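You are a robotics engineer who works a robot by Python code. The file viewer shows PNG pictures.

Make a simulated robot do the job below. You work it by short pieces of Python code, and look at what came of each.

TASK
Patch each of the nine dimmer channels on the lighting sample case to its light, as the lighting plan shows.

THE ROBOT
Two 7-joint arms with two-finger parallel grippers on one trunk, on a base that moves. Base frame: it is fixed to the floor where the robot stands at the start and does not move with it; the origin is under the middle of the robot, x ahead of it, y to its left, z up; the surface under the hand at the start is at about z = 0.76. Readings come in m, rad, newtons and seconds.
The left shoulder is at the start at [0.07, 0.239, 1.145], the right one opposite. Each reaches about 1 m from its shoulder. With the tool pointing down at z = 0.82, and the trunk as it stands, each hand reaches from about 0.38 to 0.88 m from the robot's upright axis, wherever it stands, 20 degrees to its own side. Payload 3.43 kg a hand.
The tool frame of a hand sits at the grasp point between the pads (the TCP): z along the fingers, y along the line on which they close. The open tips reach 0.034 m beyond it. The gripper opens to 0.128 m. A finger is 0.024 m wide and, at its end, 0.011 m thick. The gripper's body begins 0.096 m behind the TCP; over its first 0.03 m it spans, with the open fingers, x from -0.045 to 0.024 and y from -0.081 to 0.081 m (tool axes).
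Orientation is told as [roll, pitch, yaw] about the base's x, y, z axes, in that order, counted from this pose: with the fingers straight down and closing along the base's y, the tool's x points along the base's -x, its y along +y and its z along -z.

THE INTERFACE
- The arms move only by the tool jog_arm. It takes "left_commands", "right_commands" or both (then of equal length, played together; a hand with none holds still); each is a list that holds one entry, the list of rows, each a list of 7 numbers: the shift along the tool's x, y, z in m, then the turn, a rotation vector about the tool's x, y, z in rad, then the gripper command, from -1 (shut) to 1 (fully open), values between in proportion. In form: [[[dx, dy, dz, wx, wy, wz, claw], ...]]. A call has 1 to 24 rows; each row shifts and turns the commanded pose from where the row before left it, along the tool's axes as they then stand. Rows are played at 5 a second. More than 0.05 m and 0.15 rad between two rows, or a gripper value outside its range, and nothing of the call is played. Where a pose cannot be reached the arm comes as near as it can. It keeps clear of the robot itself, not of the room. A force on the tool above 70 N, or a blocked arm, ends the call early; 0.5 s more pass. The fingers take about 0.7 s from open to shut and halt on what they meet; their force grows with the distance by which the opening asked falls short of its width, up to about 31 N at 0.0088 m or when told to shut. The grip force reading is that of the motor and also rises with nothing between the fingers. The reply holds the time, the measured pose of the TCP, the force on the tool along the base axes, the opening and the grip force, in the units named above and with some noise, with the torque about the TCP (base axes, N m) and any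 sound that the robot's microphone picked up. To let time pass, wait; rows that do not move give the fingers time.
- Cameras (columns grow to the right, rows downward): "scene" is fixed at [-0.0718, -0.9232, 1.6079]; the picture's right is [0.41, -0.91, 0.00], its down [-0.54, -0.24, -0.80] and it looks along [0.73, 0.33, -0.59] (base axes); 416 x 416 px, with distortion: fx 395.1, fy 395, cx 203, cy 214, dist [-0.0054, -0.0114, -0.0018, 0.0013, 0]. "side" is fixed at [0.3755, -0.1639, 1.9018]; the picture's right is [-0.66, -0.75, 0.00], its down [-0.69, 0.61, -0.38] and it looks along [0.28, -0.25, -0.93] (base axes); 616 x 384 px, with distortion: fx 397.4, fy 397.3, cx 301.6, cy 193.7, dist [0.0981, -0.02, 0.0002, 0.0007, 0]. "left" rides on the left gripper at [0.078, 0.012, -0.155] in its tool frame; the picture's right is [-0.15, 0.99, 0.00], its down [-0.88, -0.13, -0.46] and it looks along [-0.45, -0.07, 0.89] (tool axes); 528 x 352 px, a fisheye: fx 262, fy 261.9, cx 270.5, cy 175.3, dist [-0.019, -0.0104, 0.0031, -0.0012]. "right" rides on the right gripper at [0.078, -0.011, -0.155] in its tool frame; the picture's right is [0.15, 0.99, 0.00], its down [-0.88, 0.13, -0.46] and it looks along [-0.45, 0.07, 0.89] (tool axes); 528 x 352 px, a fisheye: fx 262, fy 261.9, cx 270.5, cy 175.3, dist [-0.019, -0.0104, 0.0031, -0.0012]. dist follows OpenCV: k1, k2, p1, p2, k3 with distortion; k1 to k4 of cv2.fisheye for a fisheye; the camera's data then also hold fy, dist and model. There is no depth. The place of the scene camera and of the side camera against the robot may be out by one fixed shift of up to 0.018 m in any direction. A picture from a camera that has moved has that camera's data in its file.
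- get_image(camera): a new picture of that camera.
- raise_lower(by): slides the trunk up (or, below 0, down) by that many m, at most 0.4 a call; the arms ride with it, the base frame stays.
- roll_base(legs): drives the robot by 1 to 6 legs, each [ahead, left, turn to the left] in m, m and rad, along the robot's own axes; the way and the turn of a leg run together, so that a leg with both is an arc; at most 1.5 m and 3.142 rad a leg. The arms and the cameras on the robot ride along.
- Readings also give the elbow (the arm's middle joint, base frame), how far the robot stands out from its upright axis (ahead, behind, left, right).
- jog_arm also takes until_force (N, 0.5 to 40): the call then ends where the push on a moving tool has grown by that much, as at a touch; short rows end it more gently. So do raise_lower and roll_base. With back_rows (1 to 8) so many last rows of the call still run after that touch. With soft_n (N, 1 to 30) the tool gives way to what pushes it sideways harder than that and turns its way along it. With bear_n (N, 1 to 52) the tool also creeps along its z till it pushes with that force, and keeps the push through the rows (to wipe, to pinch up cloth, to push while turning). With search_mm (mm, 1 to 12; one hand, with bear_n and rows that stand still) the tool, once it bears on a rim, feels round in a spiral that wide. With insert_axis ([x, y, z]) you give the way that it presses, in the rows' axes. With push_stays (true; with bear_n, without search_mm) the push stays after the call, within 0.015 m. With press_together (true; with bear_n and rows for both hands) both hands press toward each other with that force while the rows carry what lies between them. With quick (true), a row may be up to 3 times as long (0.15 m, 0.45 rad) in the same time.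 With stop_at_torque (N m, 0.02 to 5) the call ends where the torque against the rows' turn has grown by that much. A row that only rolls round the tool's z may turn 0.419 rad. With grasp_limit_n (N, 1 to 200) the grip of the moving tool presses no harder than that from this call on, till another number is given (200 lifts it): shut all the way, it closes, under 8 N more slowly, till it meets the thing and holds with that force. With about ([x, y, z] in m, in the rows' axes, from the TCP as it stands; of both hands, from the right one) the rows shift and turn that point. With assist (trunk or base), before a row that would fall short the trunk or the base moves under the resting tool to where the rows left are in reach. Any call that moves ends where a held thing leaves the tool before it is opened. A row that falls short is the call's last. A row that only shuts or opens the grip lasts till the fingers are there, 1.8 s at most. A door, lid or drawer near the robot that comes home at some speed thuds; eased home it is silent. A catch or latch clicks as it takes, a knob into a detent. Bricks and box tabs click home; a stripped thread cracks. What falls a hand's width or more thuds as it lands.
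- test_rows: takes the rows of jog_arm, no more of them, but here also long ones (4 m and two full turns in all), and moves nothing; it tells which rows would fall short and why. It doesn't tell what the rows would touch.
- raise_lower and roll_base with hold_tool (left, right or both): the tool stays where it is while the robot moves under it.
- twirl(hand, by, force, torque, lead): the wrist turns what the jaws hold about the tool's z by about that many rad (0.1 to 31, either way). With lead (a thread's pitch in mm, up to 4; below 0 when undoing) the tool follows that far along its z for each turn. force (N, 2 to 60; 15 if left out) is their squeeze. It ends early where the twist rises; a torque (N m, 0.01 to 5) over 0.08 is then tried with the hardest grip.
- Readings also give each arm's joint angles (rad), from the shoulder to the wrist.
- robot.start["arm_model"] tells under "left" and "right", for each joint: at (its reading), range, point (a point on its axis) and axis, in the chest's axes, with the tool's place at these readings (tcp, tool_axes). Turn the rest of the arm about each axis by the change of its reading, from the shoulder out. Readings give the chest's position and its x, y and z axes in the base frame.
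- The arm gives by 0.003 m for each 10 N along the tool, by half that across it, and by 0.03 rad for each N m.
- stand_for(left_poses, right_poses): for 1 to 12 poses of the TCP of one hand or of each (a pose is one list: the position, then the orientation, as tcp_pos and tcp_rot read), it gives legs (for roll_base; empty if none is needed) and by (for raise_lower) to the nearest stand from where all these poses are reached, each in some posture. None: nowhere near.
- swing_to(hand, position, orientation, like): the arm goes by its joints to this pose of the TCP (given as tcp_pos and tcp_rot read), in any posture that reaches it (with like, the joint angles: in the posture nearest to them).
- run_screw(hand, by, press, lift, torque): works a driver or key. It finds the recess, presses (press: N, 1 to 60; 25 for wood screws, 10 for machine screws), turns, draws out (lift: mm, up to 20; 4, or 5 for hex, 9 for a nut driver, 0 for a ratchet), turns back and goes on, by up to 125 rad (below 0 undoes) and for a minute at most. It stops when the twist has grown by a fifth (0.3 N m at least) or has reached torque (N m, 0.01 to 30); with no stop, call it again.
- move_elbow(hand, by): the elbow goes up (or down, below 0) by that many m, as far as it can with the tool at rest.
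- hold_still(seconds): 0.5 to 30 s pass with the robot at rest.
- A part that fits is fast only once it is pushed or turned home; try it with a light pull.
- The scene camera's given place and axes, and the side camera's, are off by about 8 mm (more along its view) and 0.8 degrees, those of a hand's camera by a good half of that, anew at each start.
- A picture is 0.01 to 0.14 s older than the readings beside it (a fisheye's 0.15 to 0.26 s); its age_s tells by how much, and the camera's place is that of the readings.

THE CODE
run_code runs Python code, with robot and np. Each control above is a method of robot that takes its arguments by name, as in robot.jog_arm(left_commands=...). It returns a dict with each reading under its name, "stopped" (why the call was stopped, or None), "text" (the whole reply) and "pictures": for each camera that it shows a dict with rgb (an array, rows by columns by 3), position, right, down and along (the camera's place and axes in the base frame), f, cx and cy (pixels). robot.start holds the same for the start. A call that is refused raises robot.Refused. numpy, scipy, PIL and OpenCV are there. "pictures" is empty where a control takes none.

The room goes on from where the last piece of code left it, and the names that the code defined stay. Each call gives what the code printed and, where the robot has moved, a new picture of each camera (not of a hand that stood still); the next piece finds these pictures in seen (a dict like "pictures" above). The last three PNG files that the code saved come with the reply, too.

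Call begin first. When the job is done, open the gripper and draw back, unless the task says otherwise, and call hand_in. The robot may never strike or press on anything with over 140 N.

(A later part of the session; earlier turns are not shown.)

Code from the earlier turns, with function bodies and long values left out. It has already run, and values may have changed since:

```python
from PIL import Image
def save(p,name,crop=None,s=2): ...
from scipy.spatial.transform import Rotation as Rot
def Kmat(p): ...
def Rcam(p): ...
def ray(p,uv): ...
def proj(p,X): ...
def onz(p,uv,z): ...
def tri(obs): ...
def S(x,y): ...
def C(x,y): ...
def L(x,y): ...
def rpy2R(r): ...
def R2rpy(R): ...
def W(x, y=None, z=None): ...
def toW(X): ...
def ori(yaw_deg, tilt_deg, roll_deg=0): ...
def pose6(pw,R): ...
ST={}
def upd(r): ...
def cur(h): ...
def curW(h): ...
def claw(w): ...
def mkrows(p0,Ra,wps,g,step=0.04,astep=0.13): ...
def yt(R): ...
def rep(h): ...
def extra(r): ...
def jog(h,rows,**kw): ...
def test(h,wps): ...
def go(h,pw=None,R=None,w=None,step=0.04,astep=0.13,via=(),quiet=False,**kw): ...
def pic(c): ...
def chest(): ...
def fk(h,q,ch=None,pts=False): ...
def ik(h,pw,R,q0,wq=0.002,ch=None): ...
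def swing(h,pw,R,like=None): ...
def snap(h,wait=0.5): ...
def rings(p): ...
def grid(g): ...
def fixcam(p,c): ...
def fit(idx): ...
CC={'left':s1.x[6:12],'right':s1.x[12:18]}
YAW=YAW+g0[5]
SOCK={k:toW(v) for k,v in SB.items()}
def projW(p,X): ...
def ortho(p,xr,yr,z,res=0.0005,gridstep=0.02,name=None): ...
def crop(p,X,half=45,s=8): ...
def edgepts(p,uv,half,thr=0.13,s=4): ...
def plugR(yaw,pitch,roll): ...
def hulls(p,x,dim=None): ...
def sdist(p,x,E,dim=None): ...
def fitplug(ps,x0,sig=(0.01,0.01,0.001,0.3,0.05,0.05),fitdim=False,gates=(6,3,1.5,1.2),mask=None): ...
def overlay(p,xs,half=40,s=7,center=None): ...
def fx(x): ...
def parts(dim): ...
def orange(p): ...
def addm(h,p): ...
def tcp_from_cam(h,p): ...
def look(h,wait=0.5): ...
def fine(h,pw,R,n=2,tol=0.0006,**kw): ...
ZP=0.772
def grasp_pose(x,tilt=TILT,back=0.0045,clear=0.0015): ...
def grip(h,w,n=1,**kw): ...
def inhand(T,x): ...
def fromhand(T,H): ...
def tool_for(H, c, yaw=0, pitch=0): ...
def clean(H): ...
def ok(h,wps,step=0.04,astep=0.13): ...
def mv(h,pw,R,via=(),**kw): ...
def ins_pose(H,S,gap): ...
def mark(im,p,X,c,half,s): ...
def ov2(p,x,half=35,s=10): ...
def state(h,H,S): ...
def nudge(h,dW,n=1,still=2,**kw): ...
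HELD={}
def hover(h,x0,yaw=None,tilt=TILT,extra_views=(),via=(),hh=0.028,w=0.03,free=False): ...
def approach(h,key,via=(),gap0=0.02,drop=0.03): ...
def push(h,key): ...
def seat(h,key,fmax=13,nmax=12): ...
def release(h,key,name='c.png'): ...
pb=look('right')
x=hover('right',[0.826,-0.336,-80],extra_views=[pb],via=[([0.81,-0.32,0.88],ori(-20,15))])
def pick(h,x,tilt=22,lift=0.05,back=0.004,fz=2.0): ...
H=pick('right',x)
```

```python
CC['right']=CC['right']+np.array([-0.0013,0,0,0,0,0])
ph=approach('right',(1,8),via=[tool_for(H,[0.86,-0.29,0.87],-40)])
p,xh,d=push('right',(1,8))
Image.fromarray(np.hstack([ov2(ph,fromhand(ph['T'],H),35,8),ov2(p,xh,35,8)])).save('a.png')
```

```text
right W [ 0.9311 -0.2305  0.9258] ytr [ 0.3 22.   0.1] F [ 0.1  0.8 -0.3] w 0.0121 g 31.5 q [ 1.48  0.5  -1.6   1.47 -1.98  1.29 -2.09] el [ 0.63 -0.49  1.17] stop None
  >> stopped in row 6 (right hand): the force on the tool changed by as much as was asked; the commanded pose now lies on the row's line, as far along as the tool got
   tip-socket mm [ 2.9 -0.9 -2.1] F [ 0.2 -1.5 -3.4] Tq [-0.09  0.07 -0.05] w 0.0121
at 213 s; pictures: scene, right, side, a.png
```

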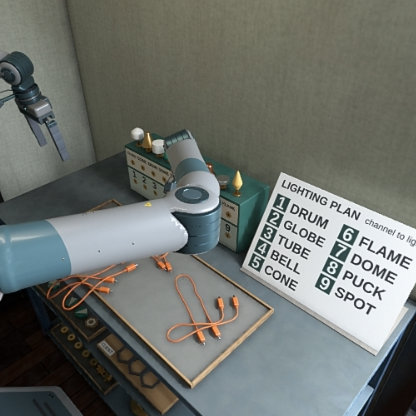

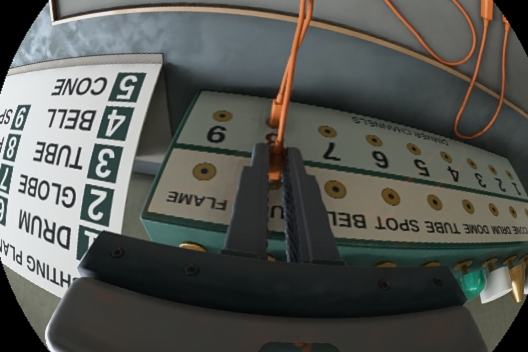

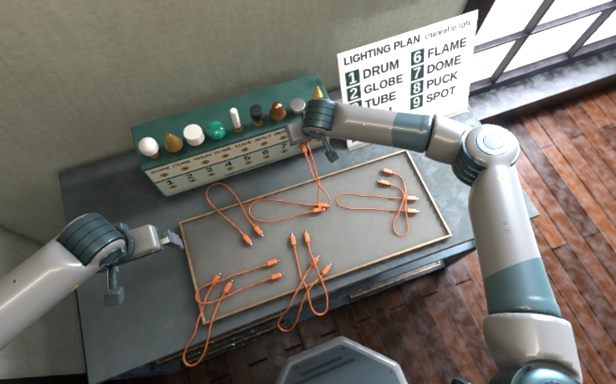

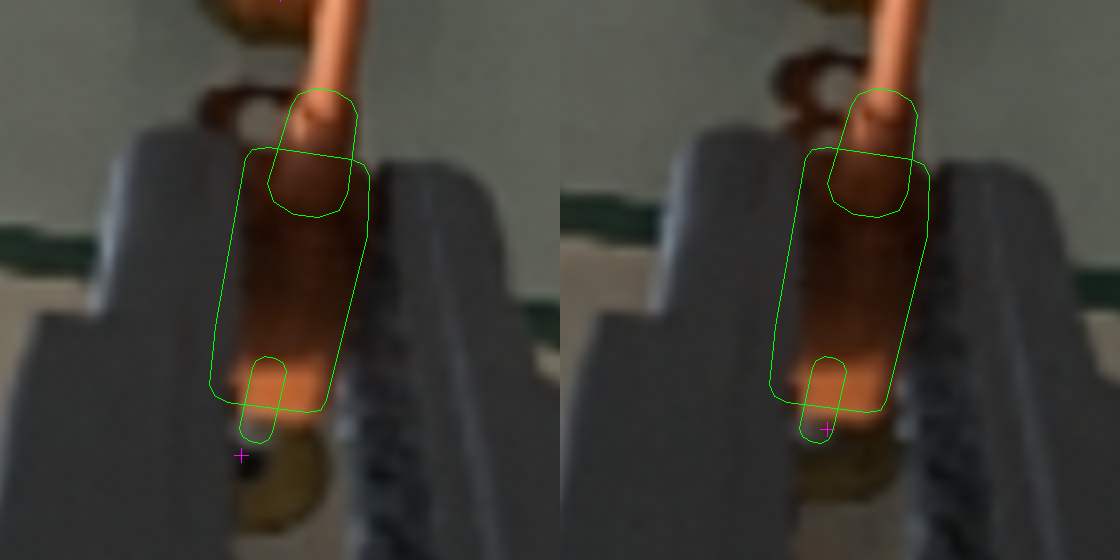

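```python
nudge('right',[0,-0.0002,-0.0005])
sn,p,xh,d=seat('right',(1,8))
if sn:
    release('right',(1,8))
    mv('right',[0.76,-0.33,0.97],ori(0,5),via=[([0.88,-0.25,1.0],ori(0,20))],w=0.128); p=look('right')
    ortho(p,(0.6,1.0),(-0.55,-0.05),0.772,0.0004,0.05,'b.png');
```

```text
tip-socket mm [ 2.6 -1.2 -0.9] F [-2.3 -1.5 -2. ] Tq [-0.09  0.15 -0.1 ] w 0.0121
   tip-socket mm [ 3.5 -0.6 -1.5] F [-5.2 -1.8 -2.7] Tq [-0.06  0.19 -0.06] w 0.0121
   tip-socket mm [ 5.7 -2.  -1.8] F [-5.4 -1.  -0.6] Tq [-0.05  0.21 -0.03] w 0.0121
   tip-socket mm [ 5.5 -0.4 -1. ] F [-7.7 -0.9 -0.6] Tq [-0.01  0.22 -0.03] w 0.0121
   tip-socket mm [ 6.8 -0.6 -2.4] F [-10.   -1.6   0. ] Tq [-0.02  0.29 -0.06] w 0.0121
   tip-socket mm [ 9.  -1.6 -1.2] F [-6.  -0.3 -1.3] Tq [ 0.01  0.28 -0.03] w 0.0121
  >> heard: snap
   tip-socket mm [11.1 -0.1 -2.8] F [-8.7 -1.5 -0.4] Tq [-0.03  0.24 -0.03] w 0.0121
   tip-socket mm [10.5 -0.3 -1.2] F [-10.1   0.8  -1.1] Tq [-0.03  0.31  0.04] w 0.0121
   tip-socket mm [ 9.8 -1.  -2. ] F [-14.9  -0.6   0.3] Tq [-0.01  0.3   0.01] w 0.0121
  seated plug [ 0.4 -0.8  0. ] [ -0.7   6.9 -12.8] 0.38
right W [ 0.7606 -0.3285  0.9703] ytr [-0.   5.4  0.4] F [-0.2  0.  -0.8] w 0.1279 g 0.2 q [ 1.55  0.83 -1.54  1.92 -1.67  1.54 -2.04] el [ 0.55 -0.62  1.2 ] stop None
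at 232 s; pictures: scene, right, side, c.png, b.png
```

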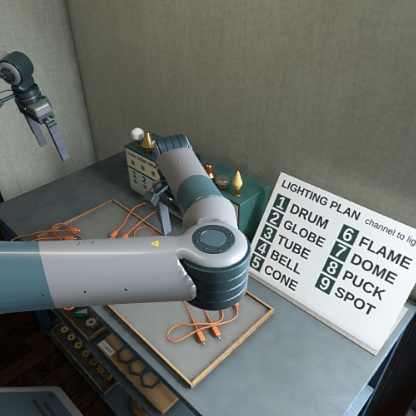

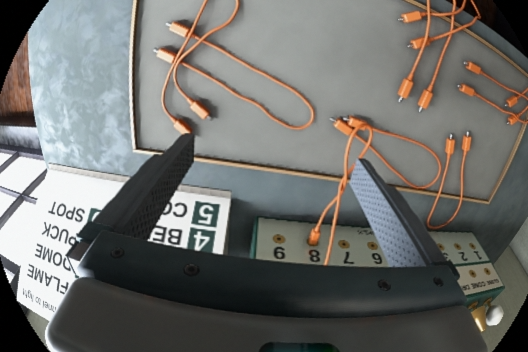

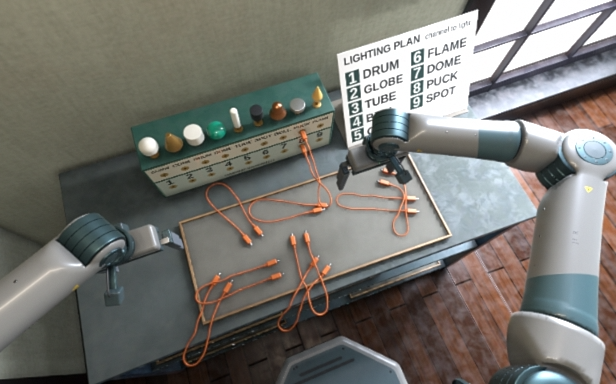

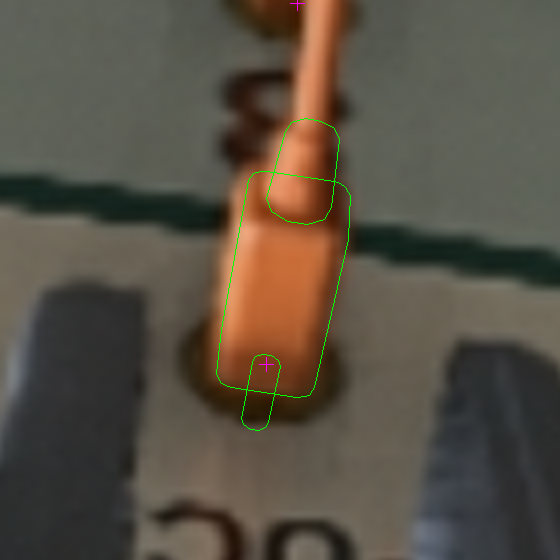

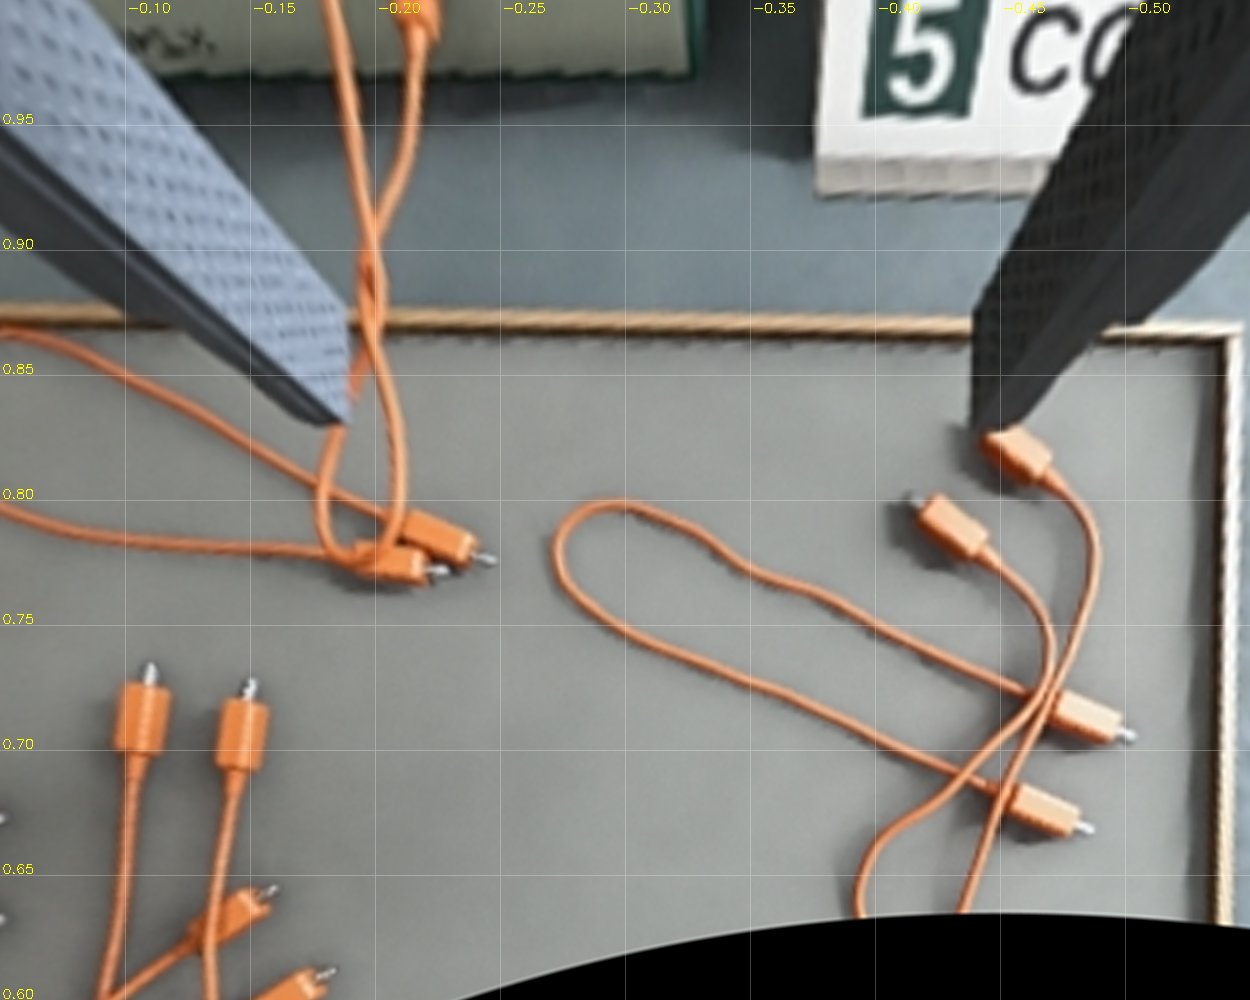

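```python
DONE={(0,8):'G',(1,8):'G'}
def park(h,**kw):
    b=toW([*ST['robot x, y, heading'][:2],0]); s=1 if h=='left' else -1
    p=curW(h); R=cur(h)[1]
    via=[(np.array([min(p[0],0.86),p[1],max(p[2],1.02)]),R)] if p[2]<1.02 else []
    return mv(h,[0.68,b[1]+s*0.38,1.10],ori(0,5),via=via,**kw)
park('left'); mv('right',[0.72,-0.33,1.0],ori(0,5))
def side_roll(dy,dx=0.0):
    hd=ST['robot x, y, heading'][2]; d=Rot.from_euler('z',-hd).apply(W([dx,dy,0]))
    r=upd(robot.roll_base(legs=[[float(d[0]),float(d[1]),0.0]])); extra(r); print('base',toW([*r['robot x, y, heading'][:2],0]),np.degrees(r['robot x, y, heading'][2]-YAW),r['stopped'])
side_roll(-0.15)
def checkgrid(p):
    d=rings(p); out=[]
    for k,X in SOCK.items():
        if k in DONE or not len(d): continue
        uv=projW(p,X); e=np.linalg.norm(d[:,:2]-uv,axis=1); j=e.argmin()
        if e[j]<8:
            r=toW(ray(p,d[j,:2])); o=toW(p['position']); out.append((o+r*(X[0]-o[0])/r[0]-X)[1:]*1000)
    print('grid check n',len(out),'dy,dz mm',np.round(np.median(out,0),1) if out else None)
mv('right',[0.80,-0.27,0.97],ori(0,30)); p=look('right'); checkgrid(p)
mv('right',[0.77,-0.43,0.88],ori(0,5)); pI=look('right')
ortho(pI,(0.6,0.92),(-0.56,-0.22),0.772,0.0003,0.02,'b.png');
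```

```text
left W [0.6795 0.2939 1.1018] ytr [-0.   5.  -0.1] F [-0.1 -0.5 -0.2] w 0.1279 g 0.0 q [ 2.22  1.1  -2.04  2.03 -1.33  1.5  -2.3 ] el [0.41 0.52 1.33] stop None
right W [ 0.7199 -0.3321  1.0001] ytr [-0.2  4.9 -0.1] F [ 0.3  0.3 -0.8] w 0.1279 g 0.1 q [ 1.59  0.88 -1.52  2.05 -1.61  1.59 -1.96] el [ 0.54 -0.63  1.22] stop None
base [ 0.1614 -0.241   0.    ] 0.9166311009699644 None
right W [ 0.7985 -0.2708  0.9732] ytr [-0.1 30.1  0. ] F [-1.  -0.3  1.1] w 0.1279 g 0.1 q [ 1.52  0.4  -1.6   1.96 -2.16  1.55 -1.56] el [ 0.64 -0.61  1.19] stop None
grid check n 10 dy,dz mm [-2.4  1.2]
right W [ 0.7713 -0.4271  0.8794] ytr [ 0.1  5.2 -0.1] F [ 0.1 -0.1  0.3] w 0.1279 g 0.1 q [ 1.41  0.7  -1.61  1.83 -1.82  1.43 -1.97] el [ 0.58 -0.72  1.15] stop None
at 240 s; pictures: scene, right, left, side, b.png
```

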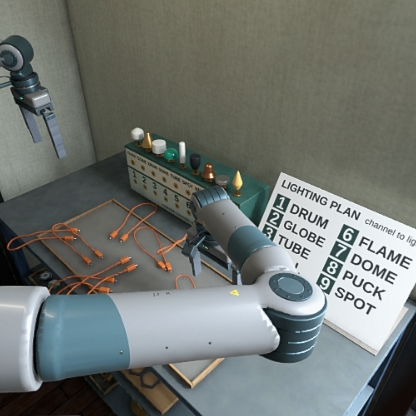

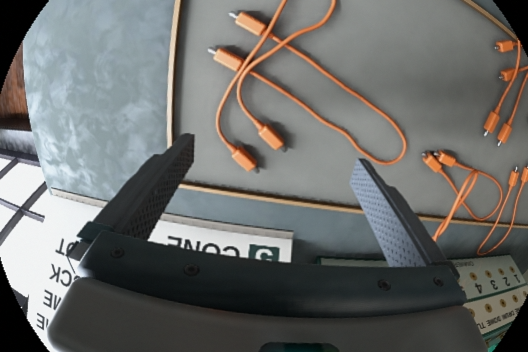

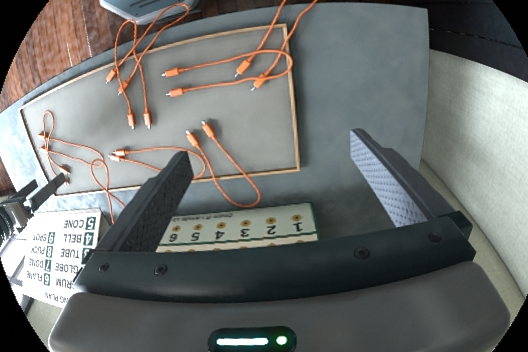

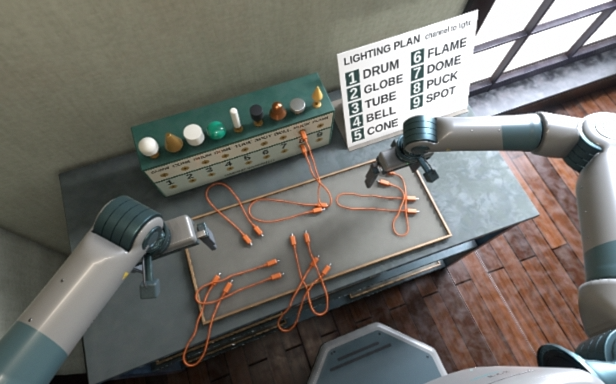

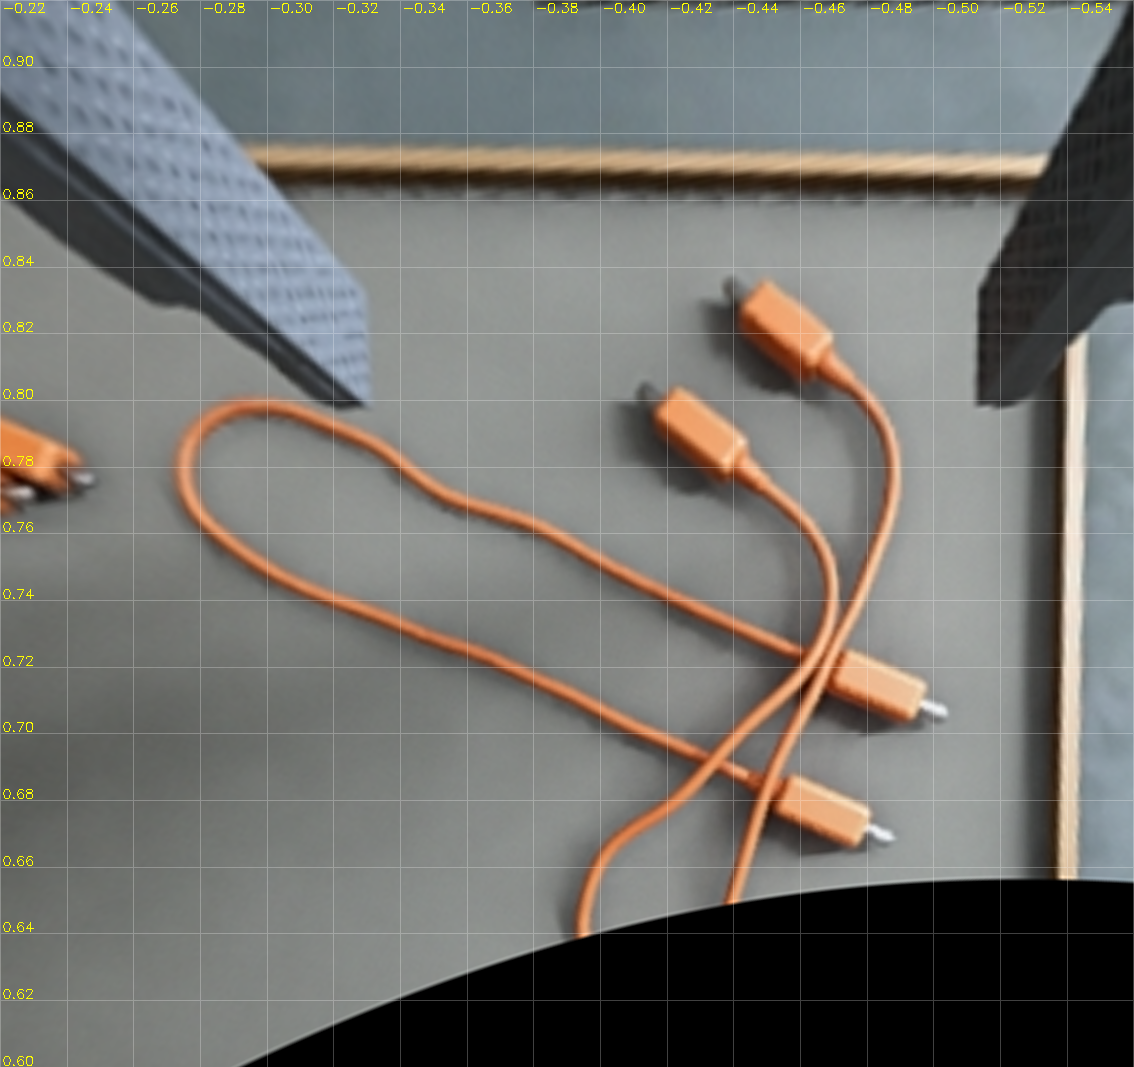

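```python
AIM={'right':np.array([0,-0.0008,-0.0012]),'left':np.array([0,0,-0.0008])}
def approach(h,key,via=(),gap0=0.02,drop=0.03):
    H=HELD[h]; S=SOCK[key]+AIM[h]
    pw,R=ins_pose(H,S,gap0)
    mv(h,pw,R,via=list(via)+[(pw+[-0.005,0,drop],R)],step=0.025,astep=0.1,quiet=True)
    pw,R=ins_pose(H,S,0.004); go(h,pw,R,step=0.008,quiet=True); ph=fine(h,pw,R,n=1,tol=0.0012); rep(h); checkgrid(ph)
    x=fromhand(ph['T'],H); print('   tip-socket mm',np.round((x[:3]+plugR(*x[3:6])[:,0]*0.023-SOCK[key])*1000,1))
    return ph
x=hover('right',[0.790,-0.430,50],extra_views=[pI])
```

```text
right W [ 0.7804 -0.4436  0.8304] ytr [50.  21.6 -0. ] F [ 0.6  0.6 -0.8] w 0.0296 g 0.1 q [ 1.3   0.87 -1.64  1.87 -1.9   0.99 -2.94] el [ 0.53 -0.78  1.13] stop None
rear view [ 0.79   -0.4285  0.7722] ypr [50.8  2.4 -8.1] 0.27 [175]
all views [ 0.7891 -0.4296  0.7736] ypr [51.   2.9 -6.5] 0.36 [177, 139]
at 244 s; pictures: scene, right, side, a.png
```

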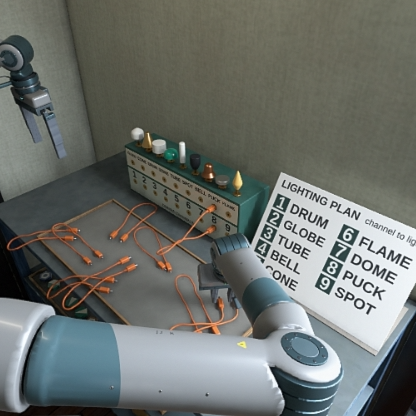

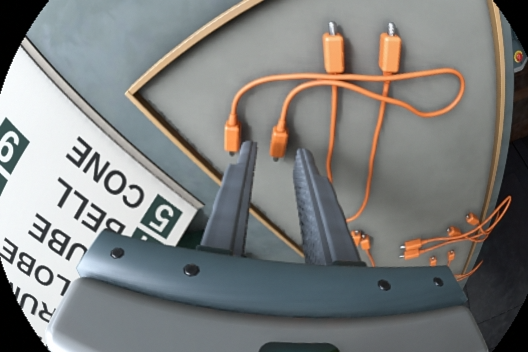

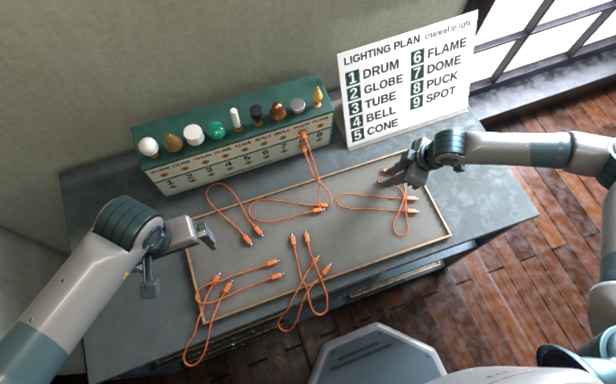

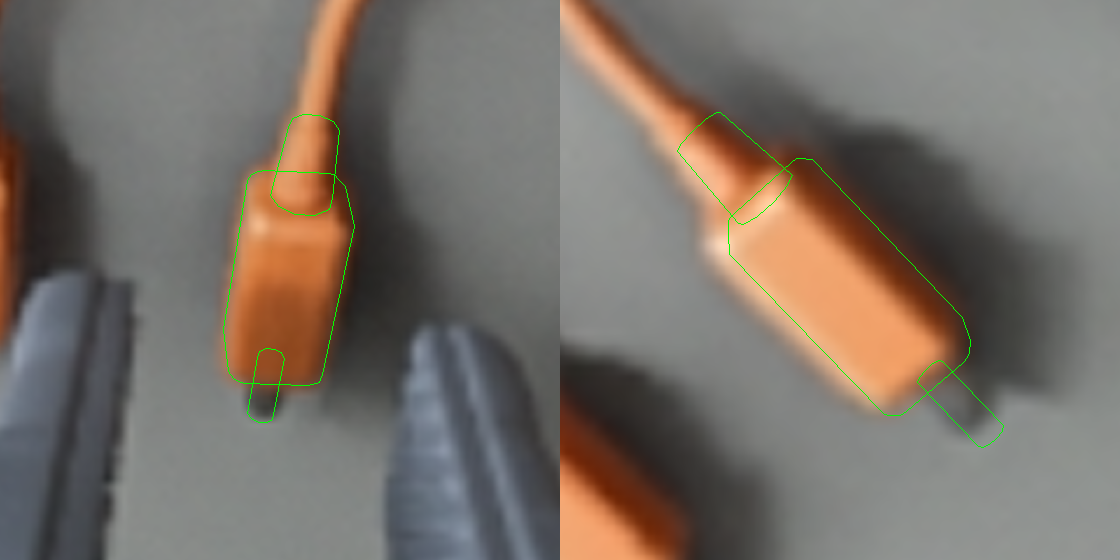

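```python
FLAT=(0.003,0.003,0.0002,0.1,0.002,0.005)
def flat(x): return np.r_[x[0],x[1],ZP,x[3],0,0]
def pick(h,x,tilt=22,lift=0.05,back=0.004,fz=2.0,isflat=True):
    if isflat: x=flat(x)
    pw,R=grasp_pose(flat(x),tilt,back=back,clear=0.0)
    go(h,pw+[0,0,0.012],R,step=0.01,quiet=True); p=look(h)
    x1,e,n=fitplug([p],x,sig=FLAT,gates=(3,1.5,1.2))
    pw,R=grasp_pose(flat(x1),tilt,back=back,clear=0.0)
    go(h,pw+[0,0,0.003],R,step=0.003,until_force=5,quiet=True)
    for i in range(9):
        nudge(h,[0,0,-0.0008],still=2)
        if ST[h+'_contact_force'][2]>fz: break
    p=look(h); rep(h); dz=(curW(h)[2]-pw[2])*1000; print('  steps',i+1,'z over nominal mm',round(dz,1))
    x1,e,n=fitplug([p],x1,sig=FLAT,gates=(3,1.5,1.2)); print('  low view',fx(x1),round(e,2),n)
    H=inhand(p['T'],np.r_[x1[:4],x[4],0]); print('  in hand',H[0])
    Image.fromarray(overlay(p,x1,50,8)).save('b.png')
    assert dz<2.6,'fingers stand on something'
    grip(h,0); pg=look(h); rep(h)
    assert 0.0105<ST[h+'_gripper_width']<0.0135,'odd width'
    go(h,curW(h)+[0,0,lift],R,step=0.012,quiet=True); ph=look(h); rep(h)
    H=clean(H); HELD[h]=H
    Image.fromarray(np.hstack([overlay(p,x1,32,8),overlay(pg,fromhand(pg['T'],H),32,8),overlay(ph,fromhand(ph['T'],H),32,8)])).save('b.png')
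    return H
def showh(h,*ps,name='a.png'): Image.fromarray(np.hstack([ov2(p,fromhand(p['T'],HELD[h]),35,8) for p in ps])).save(name)
H=pick('right',x)
ph=approach('right',(0,9),via=[tool_for(H,[0.85,-0.35,0.84],20)]); showh('right',ph)
```

```text
right W [ 0.7792 -0.4409  0.8046] ytr [51.5 22.1 -0. ] F [0.4 0.8 3.7] w 0.0296 g 0.1 q [ 1.26  0.86 -1.65  1.84 -1.92  0.94 -2.97] el [ 0.53 -0.78  1.12] stop None
  steps 7 z over nominal mm 2.6
  low view [ 0.7898 -0.4272  0.7721] ypr [51.3  0.  -0.2] 0.48 [163]
  in hand [-0.0038  0.0003  0.0366]
right W [ 0.779  -0.4413  0.8045] ytr [51.5 22.1  0. ] F [-1.  -0.6  5.3] w 0.0117 g 30.7 q [ 1.26  0.86 -1.65  1.84 -1.92  0.94 -2.98] el [ 0.53 -0.78  1.12] stop None
right W [ 0.7775 -0.442   0.8523] ytr [51.4 22.1  0.1] F [-0.5  0.4  0.3] w 0.0118 g 30.5 q [ 1.33  0.88 -1.62  1.9  -1.87  1.01 -2.96] el [ 0.53 -0.79  1.14] stop None
right W [ 0.9318 -0.2901  0.8459] ytr [-0. 22. -0.] F [0.6 0.1 0.1] w 0.0118 g 31.3 q [ 1.33  0.3  -1.57  1.32 -2.12  1.27 -2.02] el [ 0.65 -0.56  1.11] stop None
grid check n 5 dy,dz mm [-2.   1.1]
   tip-socket mm [-2.7 -1.9 -1.3]
at 260 s; pictures: scene, right, side, b.png, a.png
```

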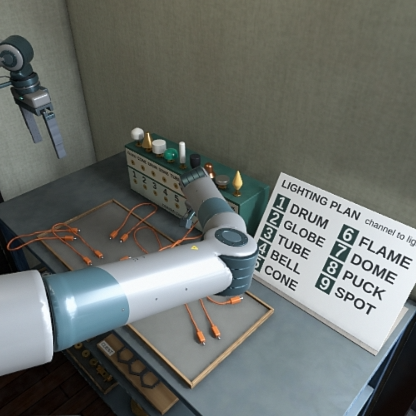

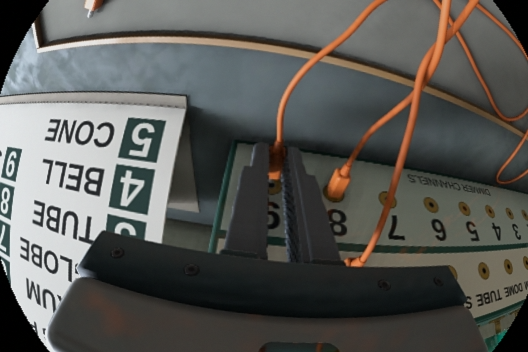

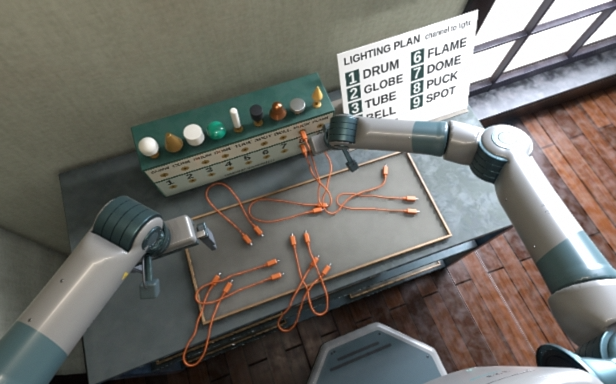

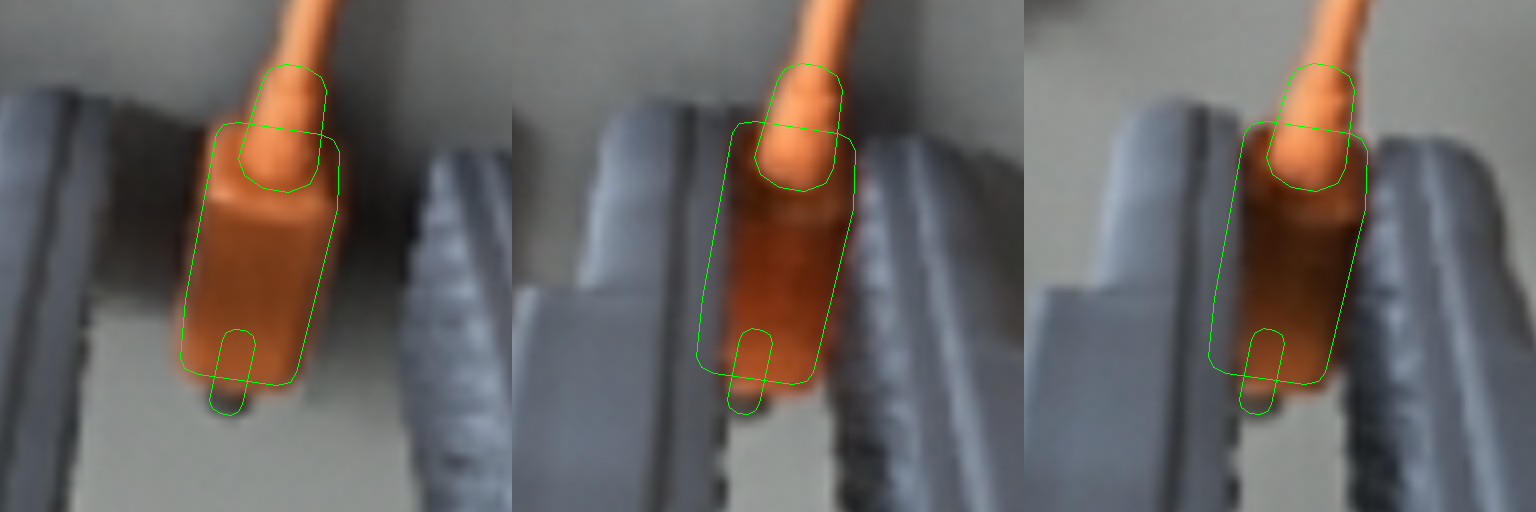

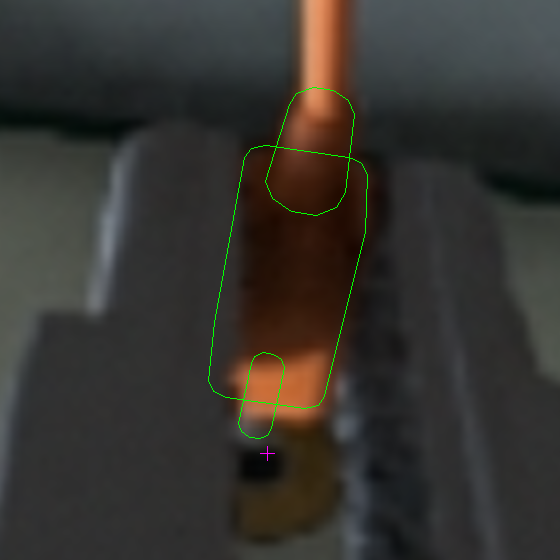

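```python
def insert(h,key,cable):
    p,xh,d=push(h,key); F=toW(ST[h+'_contact_force'])
    if d[0]<0.0008: showh(h,p); print('ON THE RIM?'); return False
    nudge(h,np.clip(F*[0,0.00015,0.00015],-0.0007,0.0007),still=0)
    sn,p,xh,d=seat(h,key)
    if not sn: showh(h,p); print('NO SNAP'); return False
    release(h,key); DONE[key]=cable; return True
def survey(h,pw,xr,yr,tilt=5,name='b.png',res=0.0004):
    p=curW(h); R=cur(h)[1]
    mv(h,pw,ori(0,tilt),via=[(np.array([min(p[0],0.89),p[1],max(p[2],pw[2],0.98)]),R)],w=0.128,quiet=True); q=look(h); rep(h)
    ortho(q,xr,yr,ZP,res,0.05,name); return q
nudge('right',[0,0,-0.001])
if insert('right',(0,9),'I'):
    q=survey('right',[0.78,-0.26,0.97],(0.6,1.0),(-0.55,0.05))
```

```text
>> stopped in row 6 (right hand): the force on the tool changed by as much as was asked; the commanded pose now lies on the row's line, as far along as the tool got
   tip-socket mm [ 3.6 -1.8 -3.4] F [-1.   1.2  1.1] Tq [0.07 0.01 0.05] w 0.0118
   tip-socket mm [ 3.2 -1.5 -3.2] F [-1.7  2.3  0.4] Tq [0.07 0.05 0.07] w 0.0118
   tip-socket mm [ 4.   0.2 -1.9] F [-3.2  1.3  0.3] Tq [0.04 0.08 0.04] w 0.0118
   tip-socket mm [ 6.  -2.  -3.5] F [-5.   1.3  1.9] Tq [0.02 0.11 0.06] w 0.0118
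   tip-socket mm [ 6.  -1.2 -3.7] F [-6.2  0.9 -1.5] Tq [-0.    0.2   0.04] w 0.0118
   tip-socket mm [ 6.8 -0.8 -3. ] F [-9.1  1.1  0.2] Tq [0.01 0.21 0.05] w 0.0118
   tip-socket mm [ 7.8  0.  -1.5] F [-9.7 -0.6 -0.8] Tq [0.01 0.28 0.01] w 0.0118
  >> heard: snap
   tip-socket mm [12.  -1.6 -2.7] F [-8.1  0.1 -0.2] Tq [-0.03  0.19  0.03] w 0.0118
   tip-socket mm [11.2 -1.  -2.2] F [-7.9  0.3  0. ] Tq [-0.    0.23  0.01] w 0.0118
   tip-socket mm [10.6 -0.7 -3.2] F [-9.6 -1.6  0.3] Tq [ 0.03  0.26 -0.01] w 0.0118
   tip-socket mm [11.9  0.6 -3.2] F [-15.   -1.2   0.3] Tq [-0.05  0.38  0.01] w 0.0118
  seated plug [ 2.1 -0.7  0. ] [ -1.6  15.5 -17.7] 0.47
right W [ 0.7816 -0.2624  0.9681] ytr [0.  5.  0.2] F [-0.6 -0.8  0.7] w 0.1277 g 0.1 q [ 1.48  0.35 -1.46  1.69 -1.73  1.63 -1.8 ] el [ 0.65 -0.58  1.18] stop None
at 282 s; pictures: scene, right, side, c.png, b.png
```

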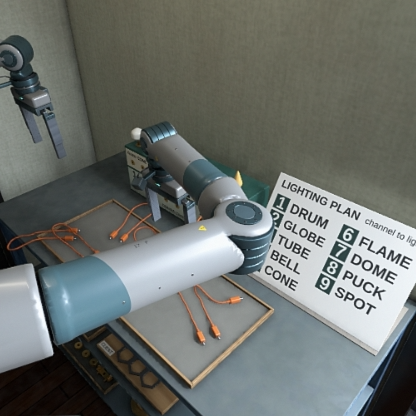

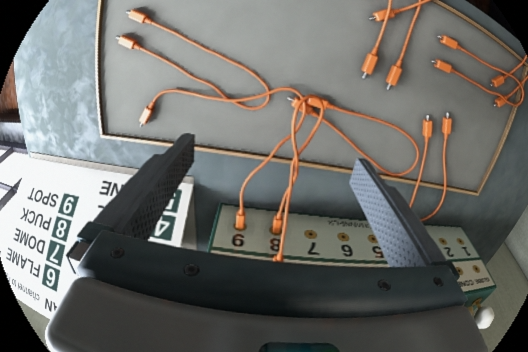

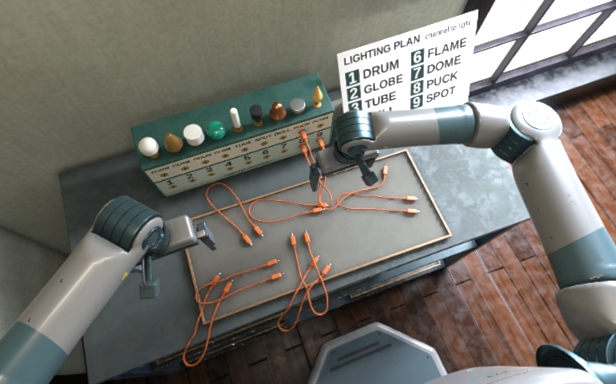

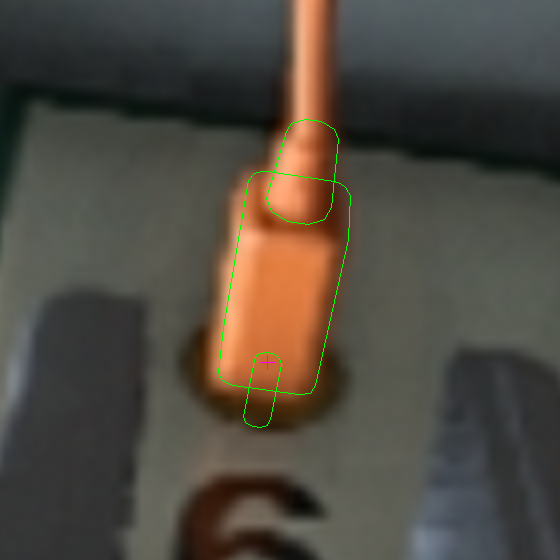

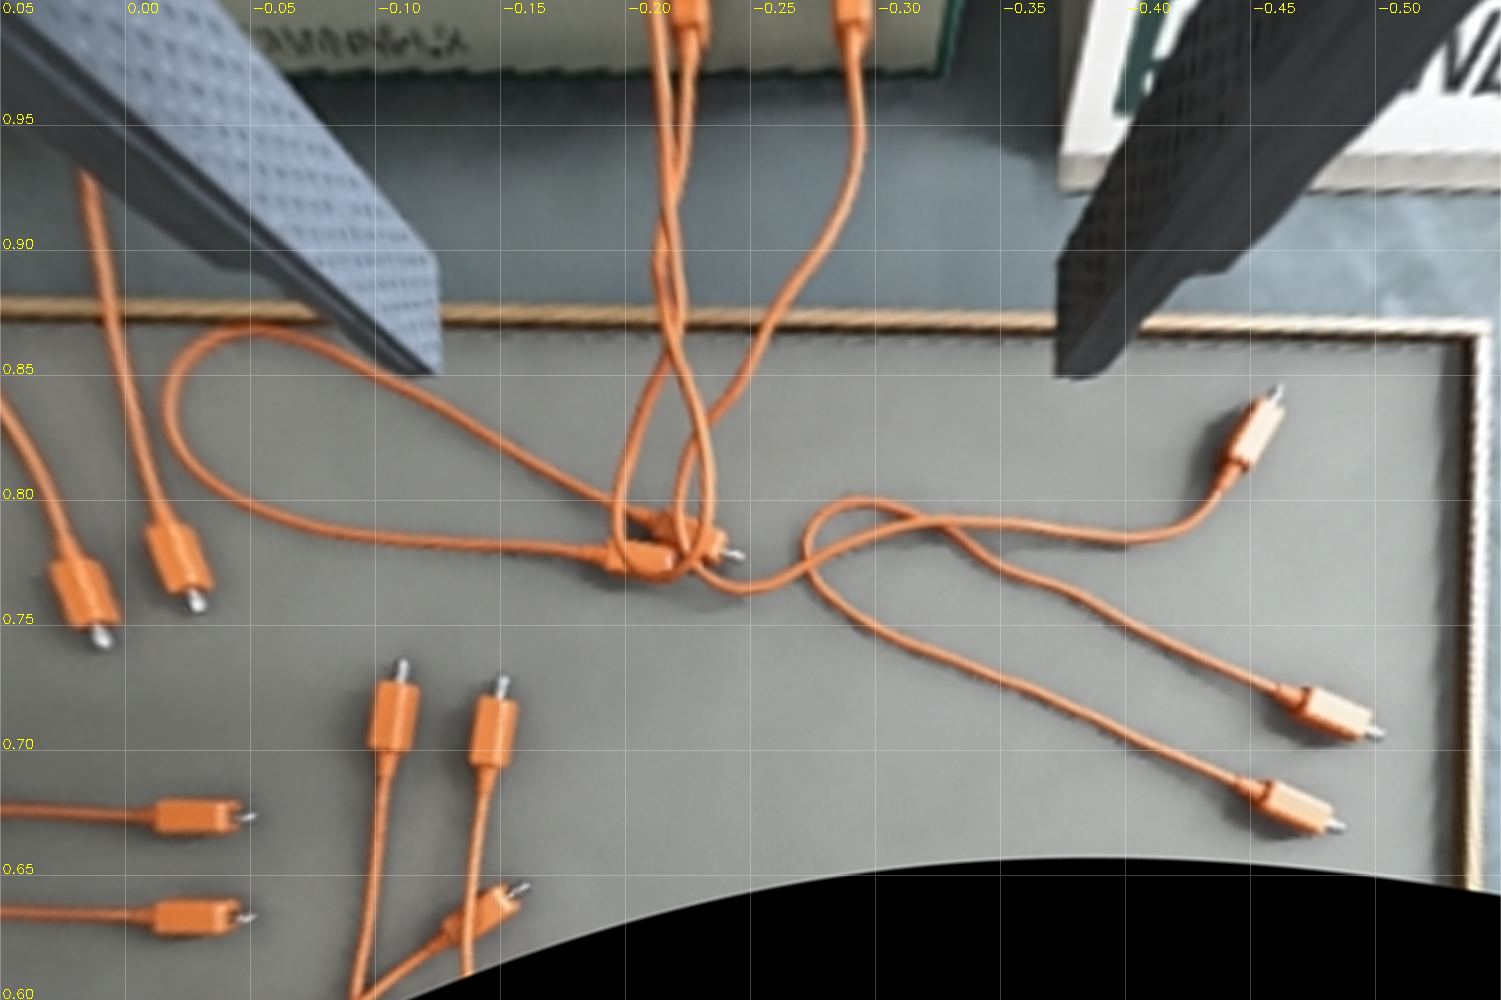

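```python
AIM['right']=np.array([0,-0.0006,-0.0006]); AIM['left']=np.array([0,0,-0.0005])
def pick(h,x,tilt=22,lift=0.05,back=0.004,fz=2.0):
    x=flat(x)
    pw,R=grasp_pose(x,tilt,back=back,clear=0.0)
    go(h,pw+[0,0,0.012],R,step=0.01,quiet=True); p=look(h)
    x1,e,n=fitplug([p],x,sig=FLAT,gates=(3,1.5,1.2))
    pw,R=grasp_pose(flat(x1),tilt,back=back,clear=0.0)
    go(h,pw+[0,0,0.003],R,step=0.003,until_force=5,quiet=True)
    for i in range(9):
        nudge(h,[0,0,-0.0008],still=2)
        if ST[h+'_contact_force'][2]>fz: break
    p=look(h); rep(h); dz=(curW(h)[2]-pw[2])*1000; print('  steps',i+1,'z over nominal mm',round(dz,1))
    x1=flat(x1); x1[2]+=np.clip(dz/1000,-0.003,0.003)
    x1,e,n=fitplug([p],x1,sig=FLAT,gates=(3,1.5,1.2)); print('  low view',fx(x1),round(e,2),n)
    H=inhand(p['T'],np.r_[x1[:4],0,0]); print('  in hand',H[0])
    Image.fromarray(overlay(p,x1,50,8)).save('b.png')
    assert dz<3.3,'fingers stand on something'
    grip(h,0); pg=look(h); rep(h)
    assert 0.0105<ST[h+'_gripper_width']<0.0135,'odd width'
    go(h,curW(h)+[0,0,lift],R,step=0.012,quiet=True); ph=look(h); rep(h)
    H=clean(H); HELD[h]=H
    Image.fromarray(np.hstack([overlay(p,x1,32,8),overlay(pg,fromhand(pg['T'],H),32,8),overlay(ph,fromhand(ph['T'],H),32,8)])).save('b.png')
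    return H
def touchdown(h,n=10,fz=1.5):
    for i in range(n):
        nudge(h,[0,0,-0.001],still=2)
        if ST[h+'_contact_force'][2]>fz: break
    rep(h)
mv('right',[0.779,-0.155,0.83],ori(-93,0),via=[([0.779,-0.155,0.92],ori(-93,0))],w=0.02); p=look('right')
ortho(p,(0.70,0.88),(-0.28,-0.06),0.770,0.00025,0.02,'a.png');
```

```text
right W [ 0.7797 -0.1539  0.8312] ytr [-93.   -0.3  -0.1] F [ 0.1 -0.6 -0.4] w 0.0204 g 0.0 q [ 1.26  0.07 -1.47  1.34 -1.89  1.56 -0.25] el [ 0.65 -0.47  1.08] stop None
at 287 s; pictures: scene, right, side, a.png
```

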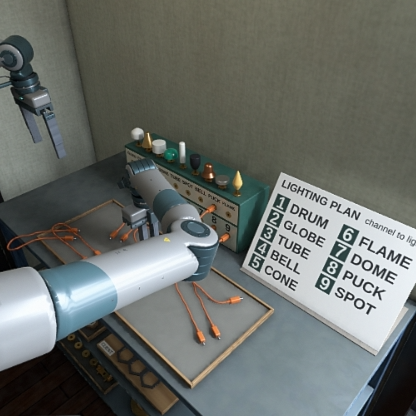

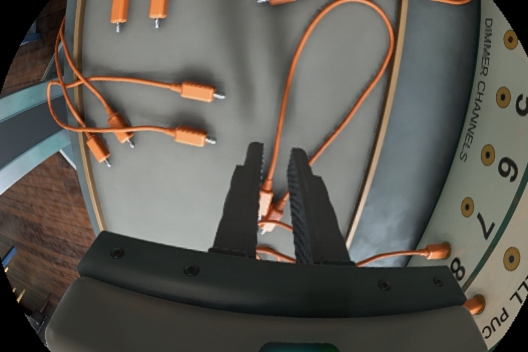

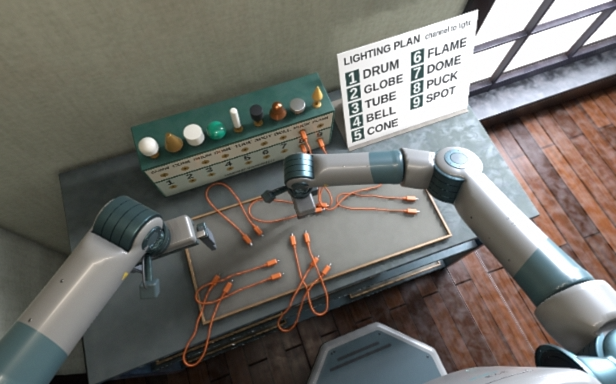

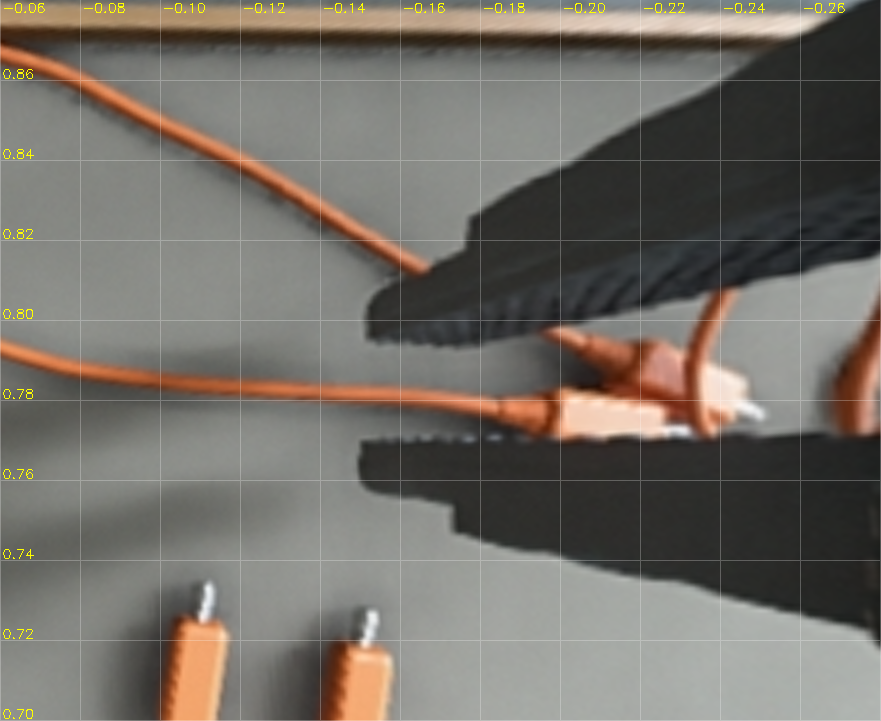

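```python
go('right',[0.781,-0.158,0.806],ori(-93,0),step=0.006,until_force=4); touchdown('right')
grip('right',0); rep('right')
go('right',curW('right')+[0,0,0.003],quiet=True)
go('right',[0.752,-0.178,0.804],ori(-128,0),step=0.006,astep=0.08)
grip('right',0.016)
go('right',curW('right')+[0,0,0.06],step=0.015)
mv('right',[0.75,-0.19,0.90],ori(-60,0),w=0.10); q=look('right')
ortho(q,(0.62,0.92),(-0.36,0.0),ZP,0.0003,0.02,'b.png');
```

```text
right W [ 0.7786 -0.1589  0.8061] ytr [-93.    0.1   0.2] F [-0.1 -0.  -0.4] w 0.0204 g 0.1 q [ 1.23  0.08 -1.5   1.32 -1.92  1.53 -0.26] el [ 0.64 -0.47  1.07] stop None
right W [ 0.7776 -0.1592  0.7997] ytr [-93.1   0.2  -0.1] F [ 0.2 -0.7  2.8] w 0.0204 g 0.3 q [ 1.23  0.07 -1.5   1.31 -1.92  1.53 -0.26] el [ 0.64 -0.47  1.07] stop None
right W [ 0.7779 -0.1589  0.7997] ytr [-93.1   0.3  -0.1] F [-0.8 -0.1  2.3] w 0.0031 g 31.5 q [ 1.23  0.07 -1.5   1.31 -1.92  1.53 -0.27] el [ 0.64 -0.47  1.07] stop None
right W [ 0.7532 -0.1776  0.8036] ytr [-127.9   -0.1    0.2] F [0.7 0.7 0. ] w 0.0031 g 30.9 q [ 1.15  0.14 -1.42  1.46 -2.    1.61  0.39] el [ 0.63 -0.5   1.04] stop None
right W [ 0.7537 -0.1781  0.8642] ytr [-127.9   -0.1    0.1] F [ 0.2 -0.6  0.5] w 0.0162 g 0.1 q [ 1.23  0.14 -1.37  1.52 -1.93  1.69  0.43] el [ 0.64 -0.5   1.07] stop None
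right W [ 0.748  -0.1898  0.9018] ytr [-59.9   0.2  -0.1] F [ 0.1 -0.1 -0.6] w 0.1003 g 0.0 q [ 1.35  0.18 -1.46  1.58 -1.8   1.65 -0.7 ] el [ 0.65 -0.51  1.12] stop None
at 301 s; pictures: scene, right, side, b.png
```

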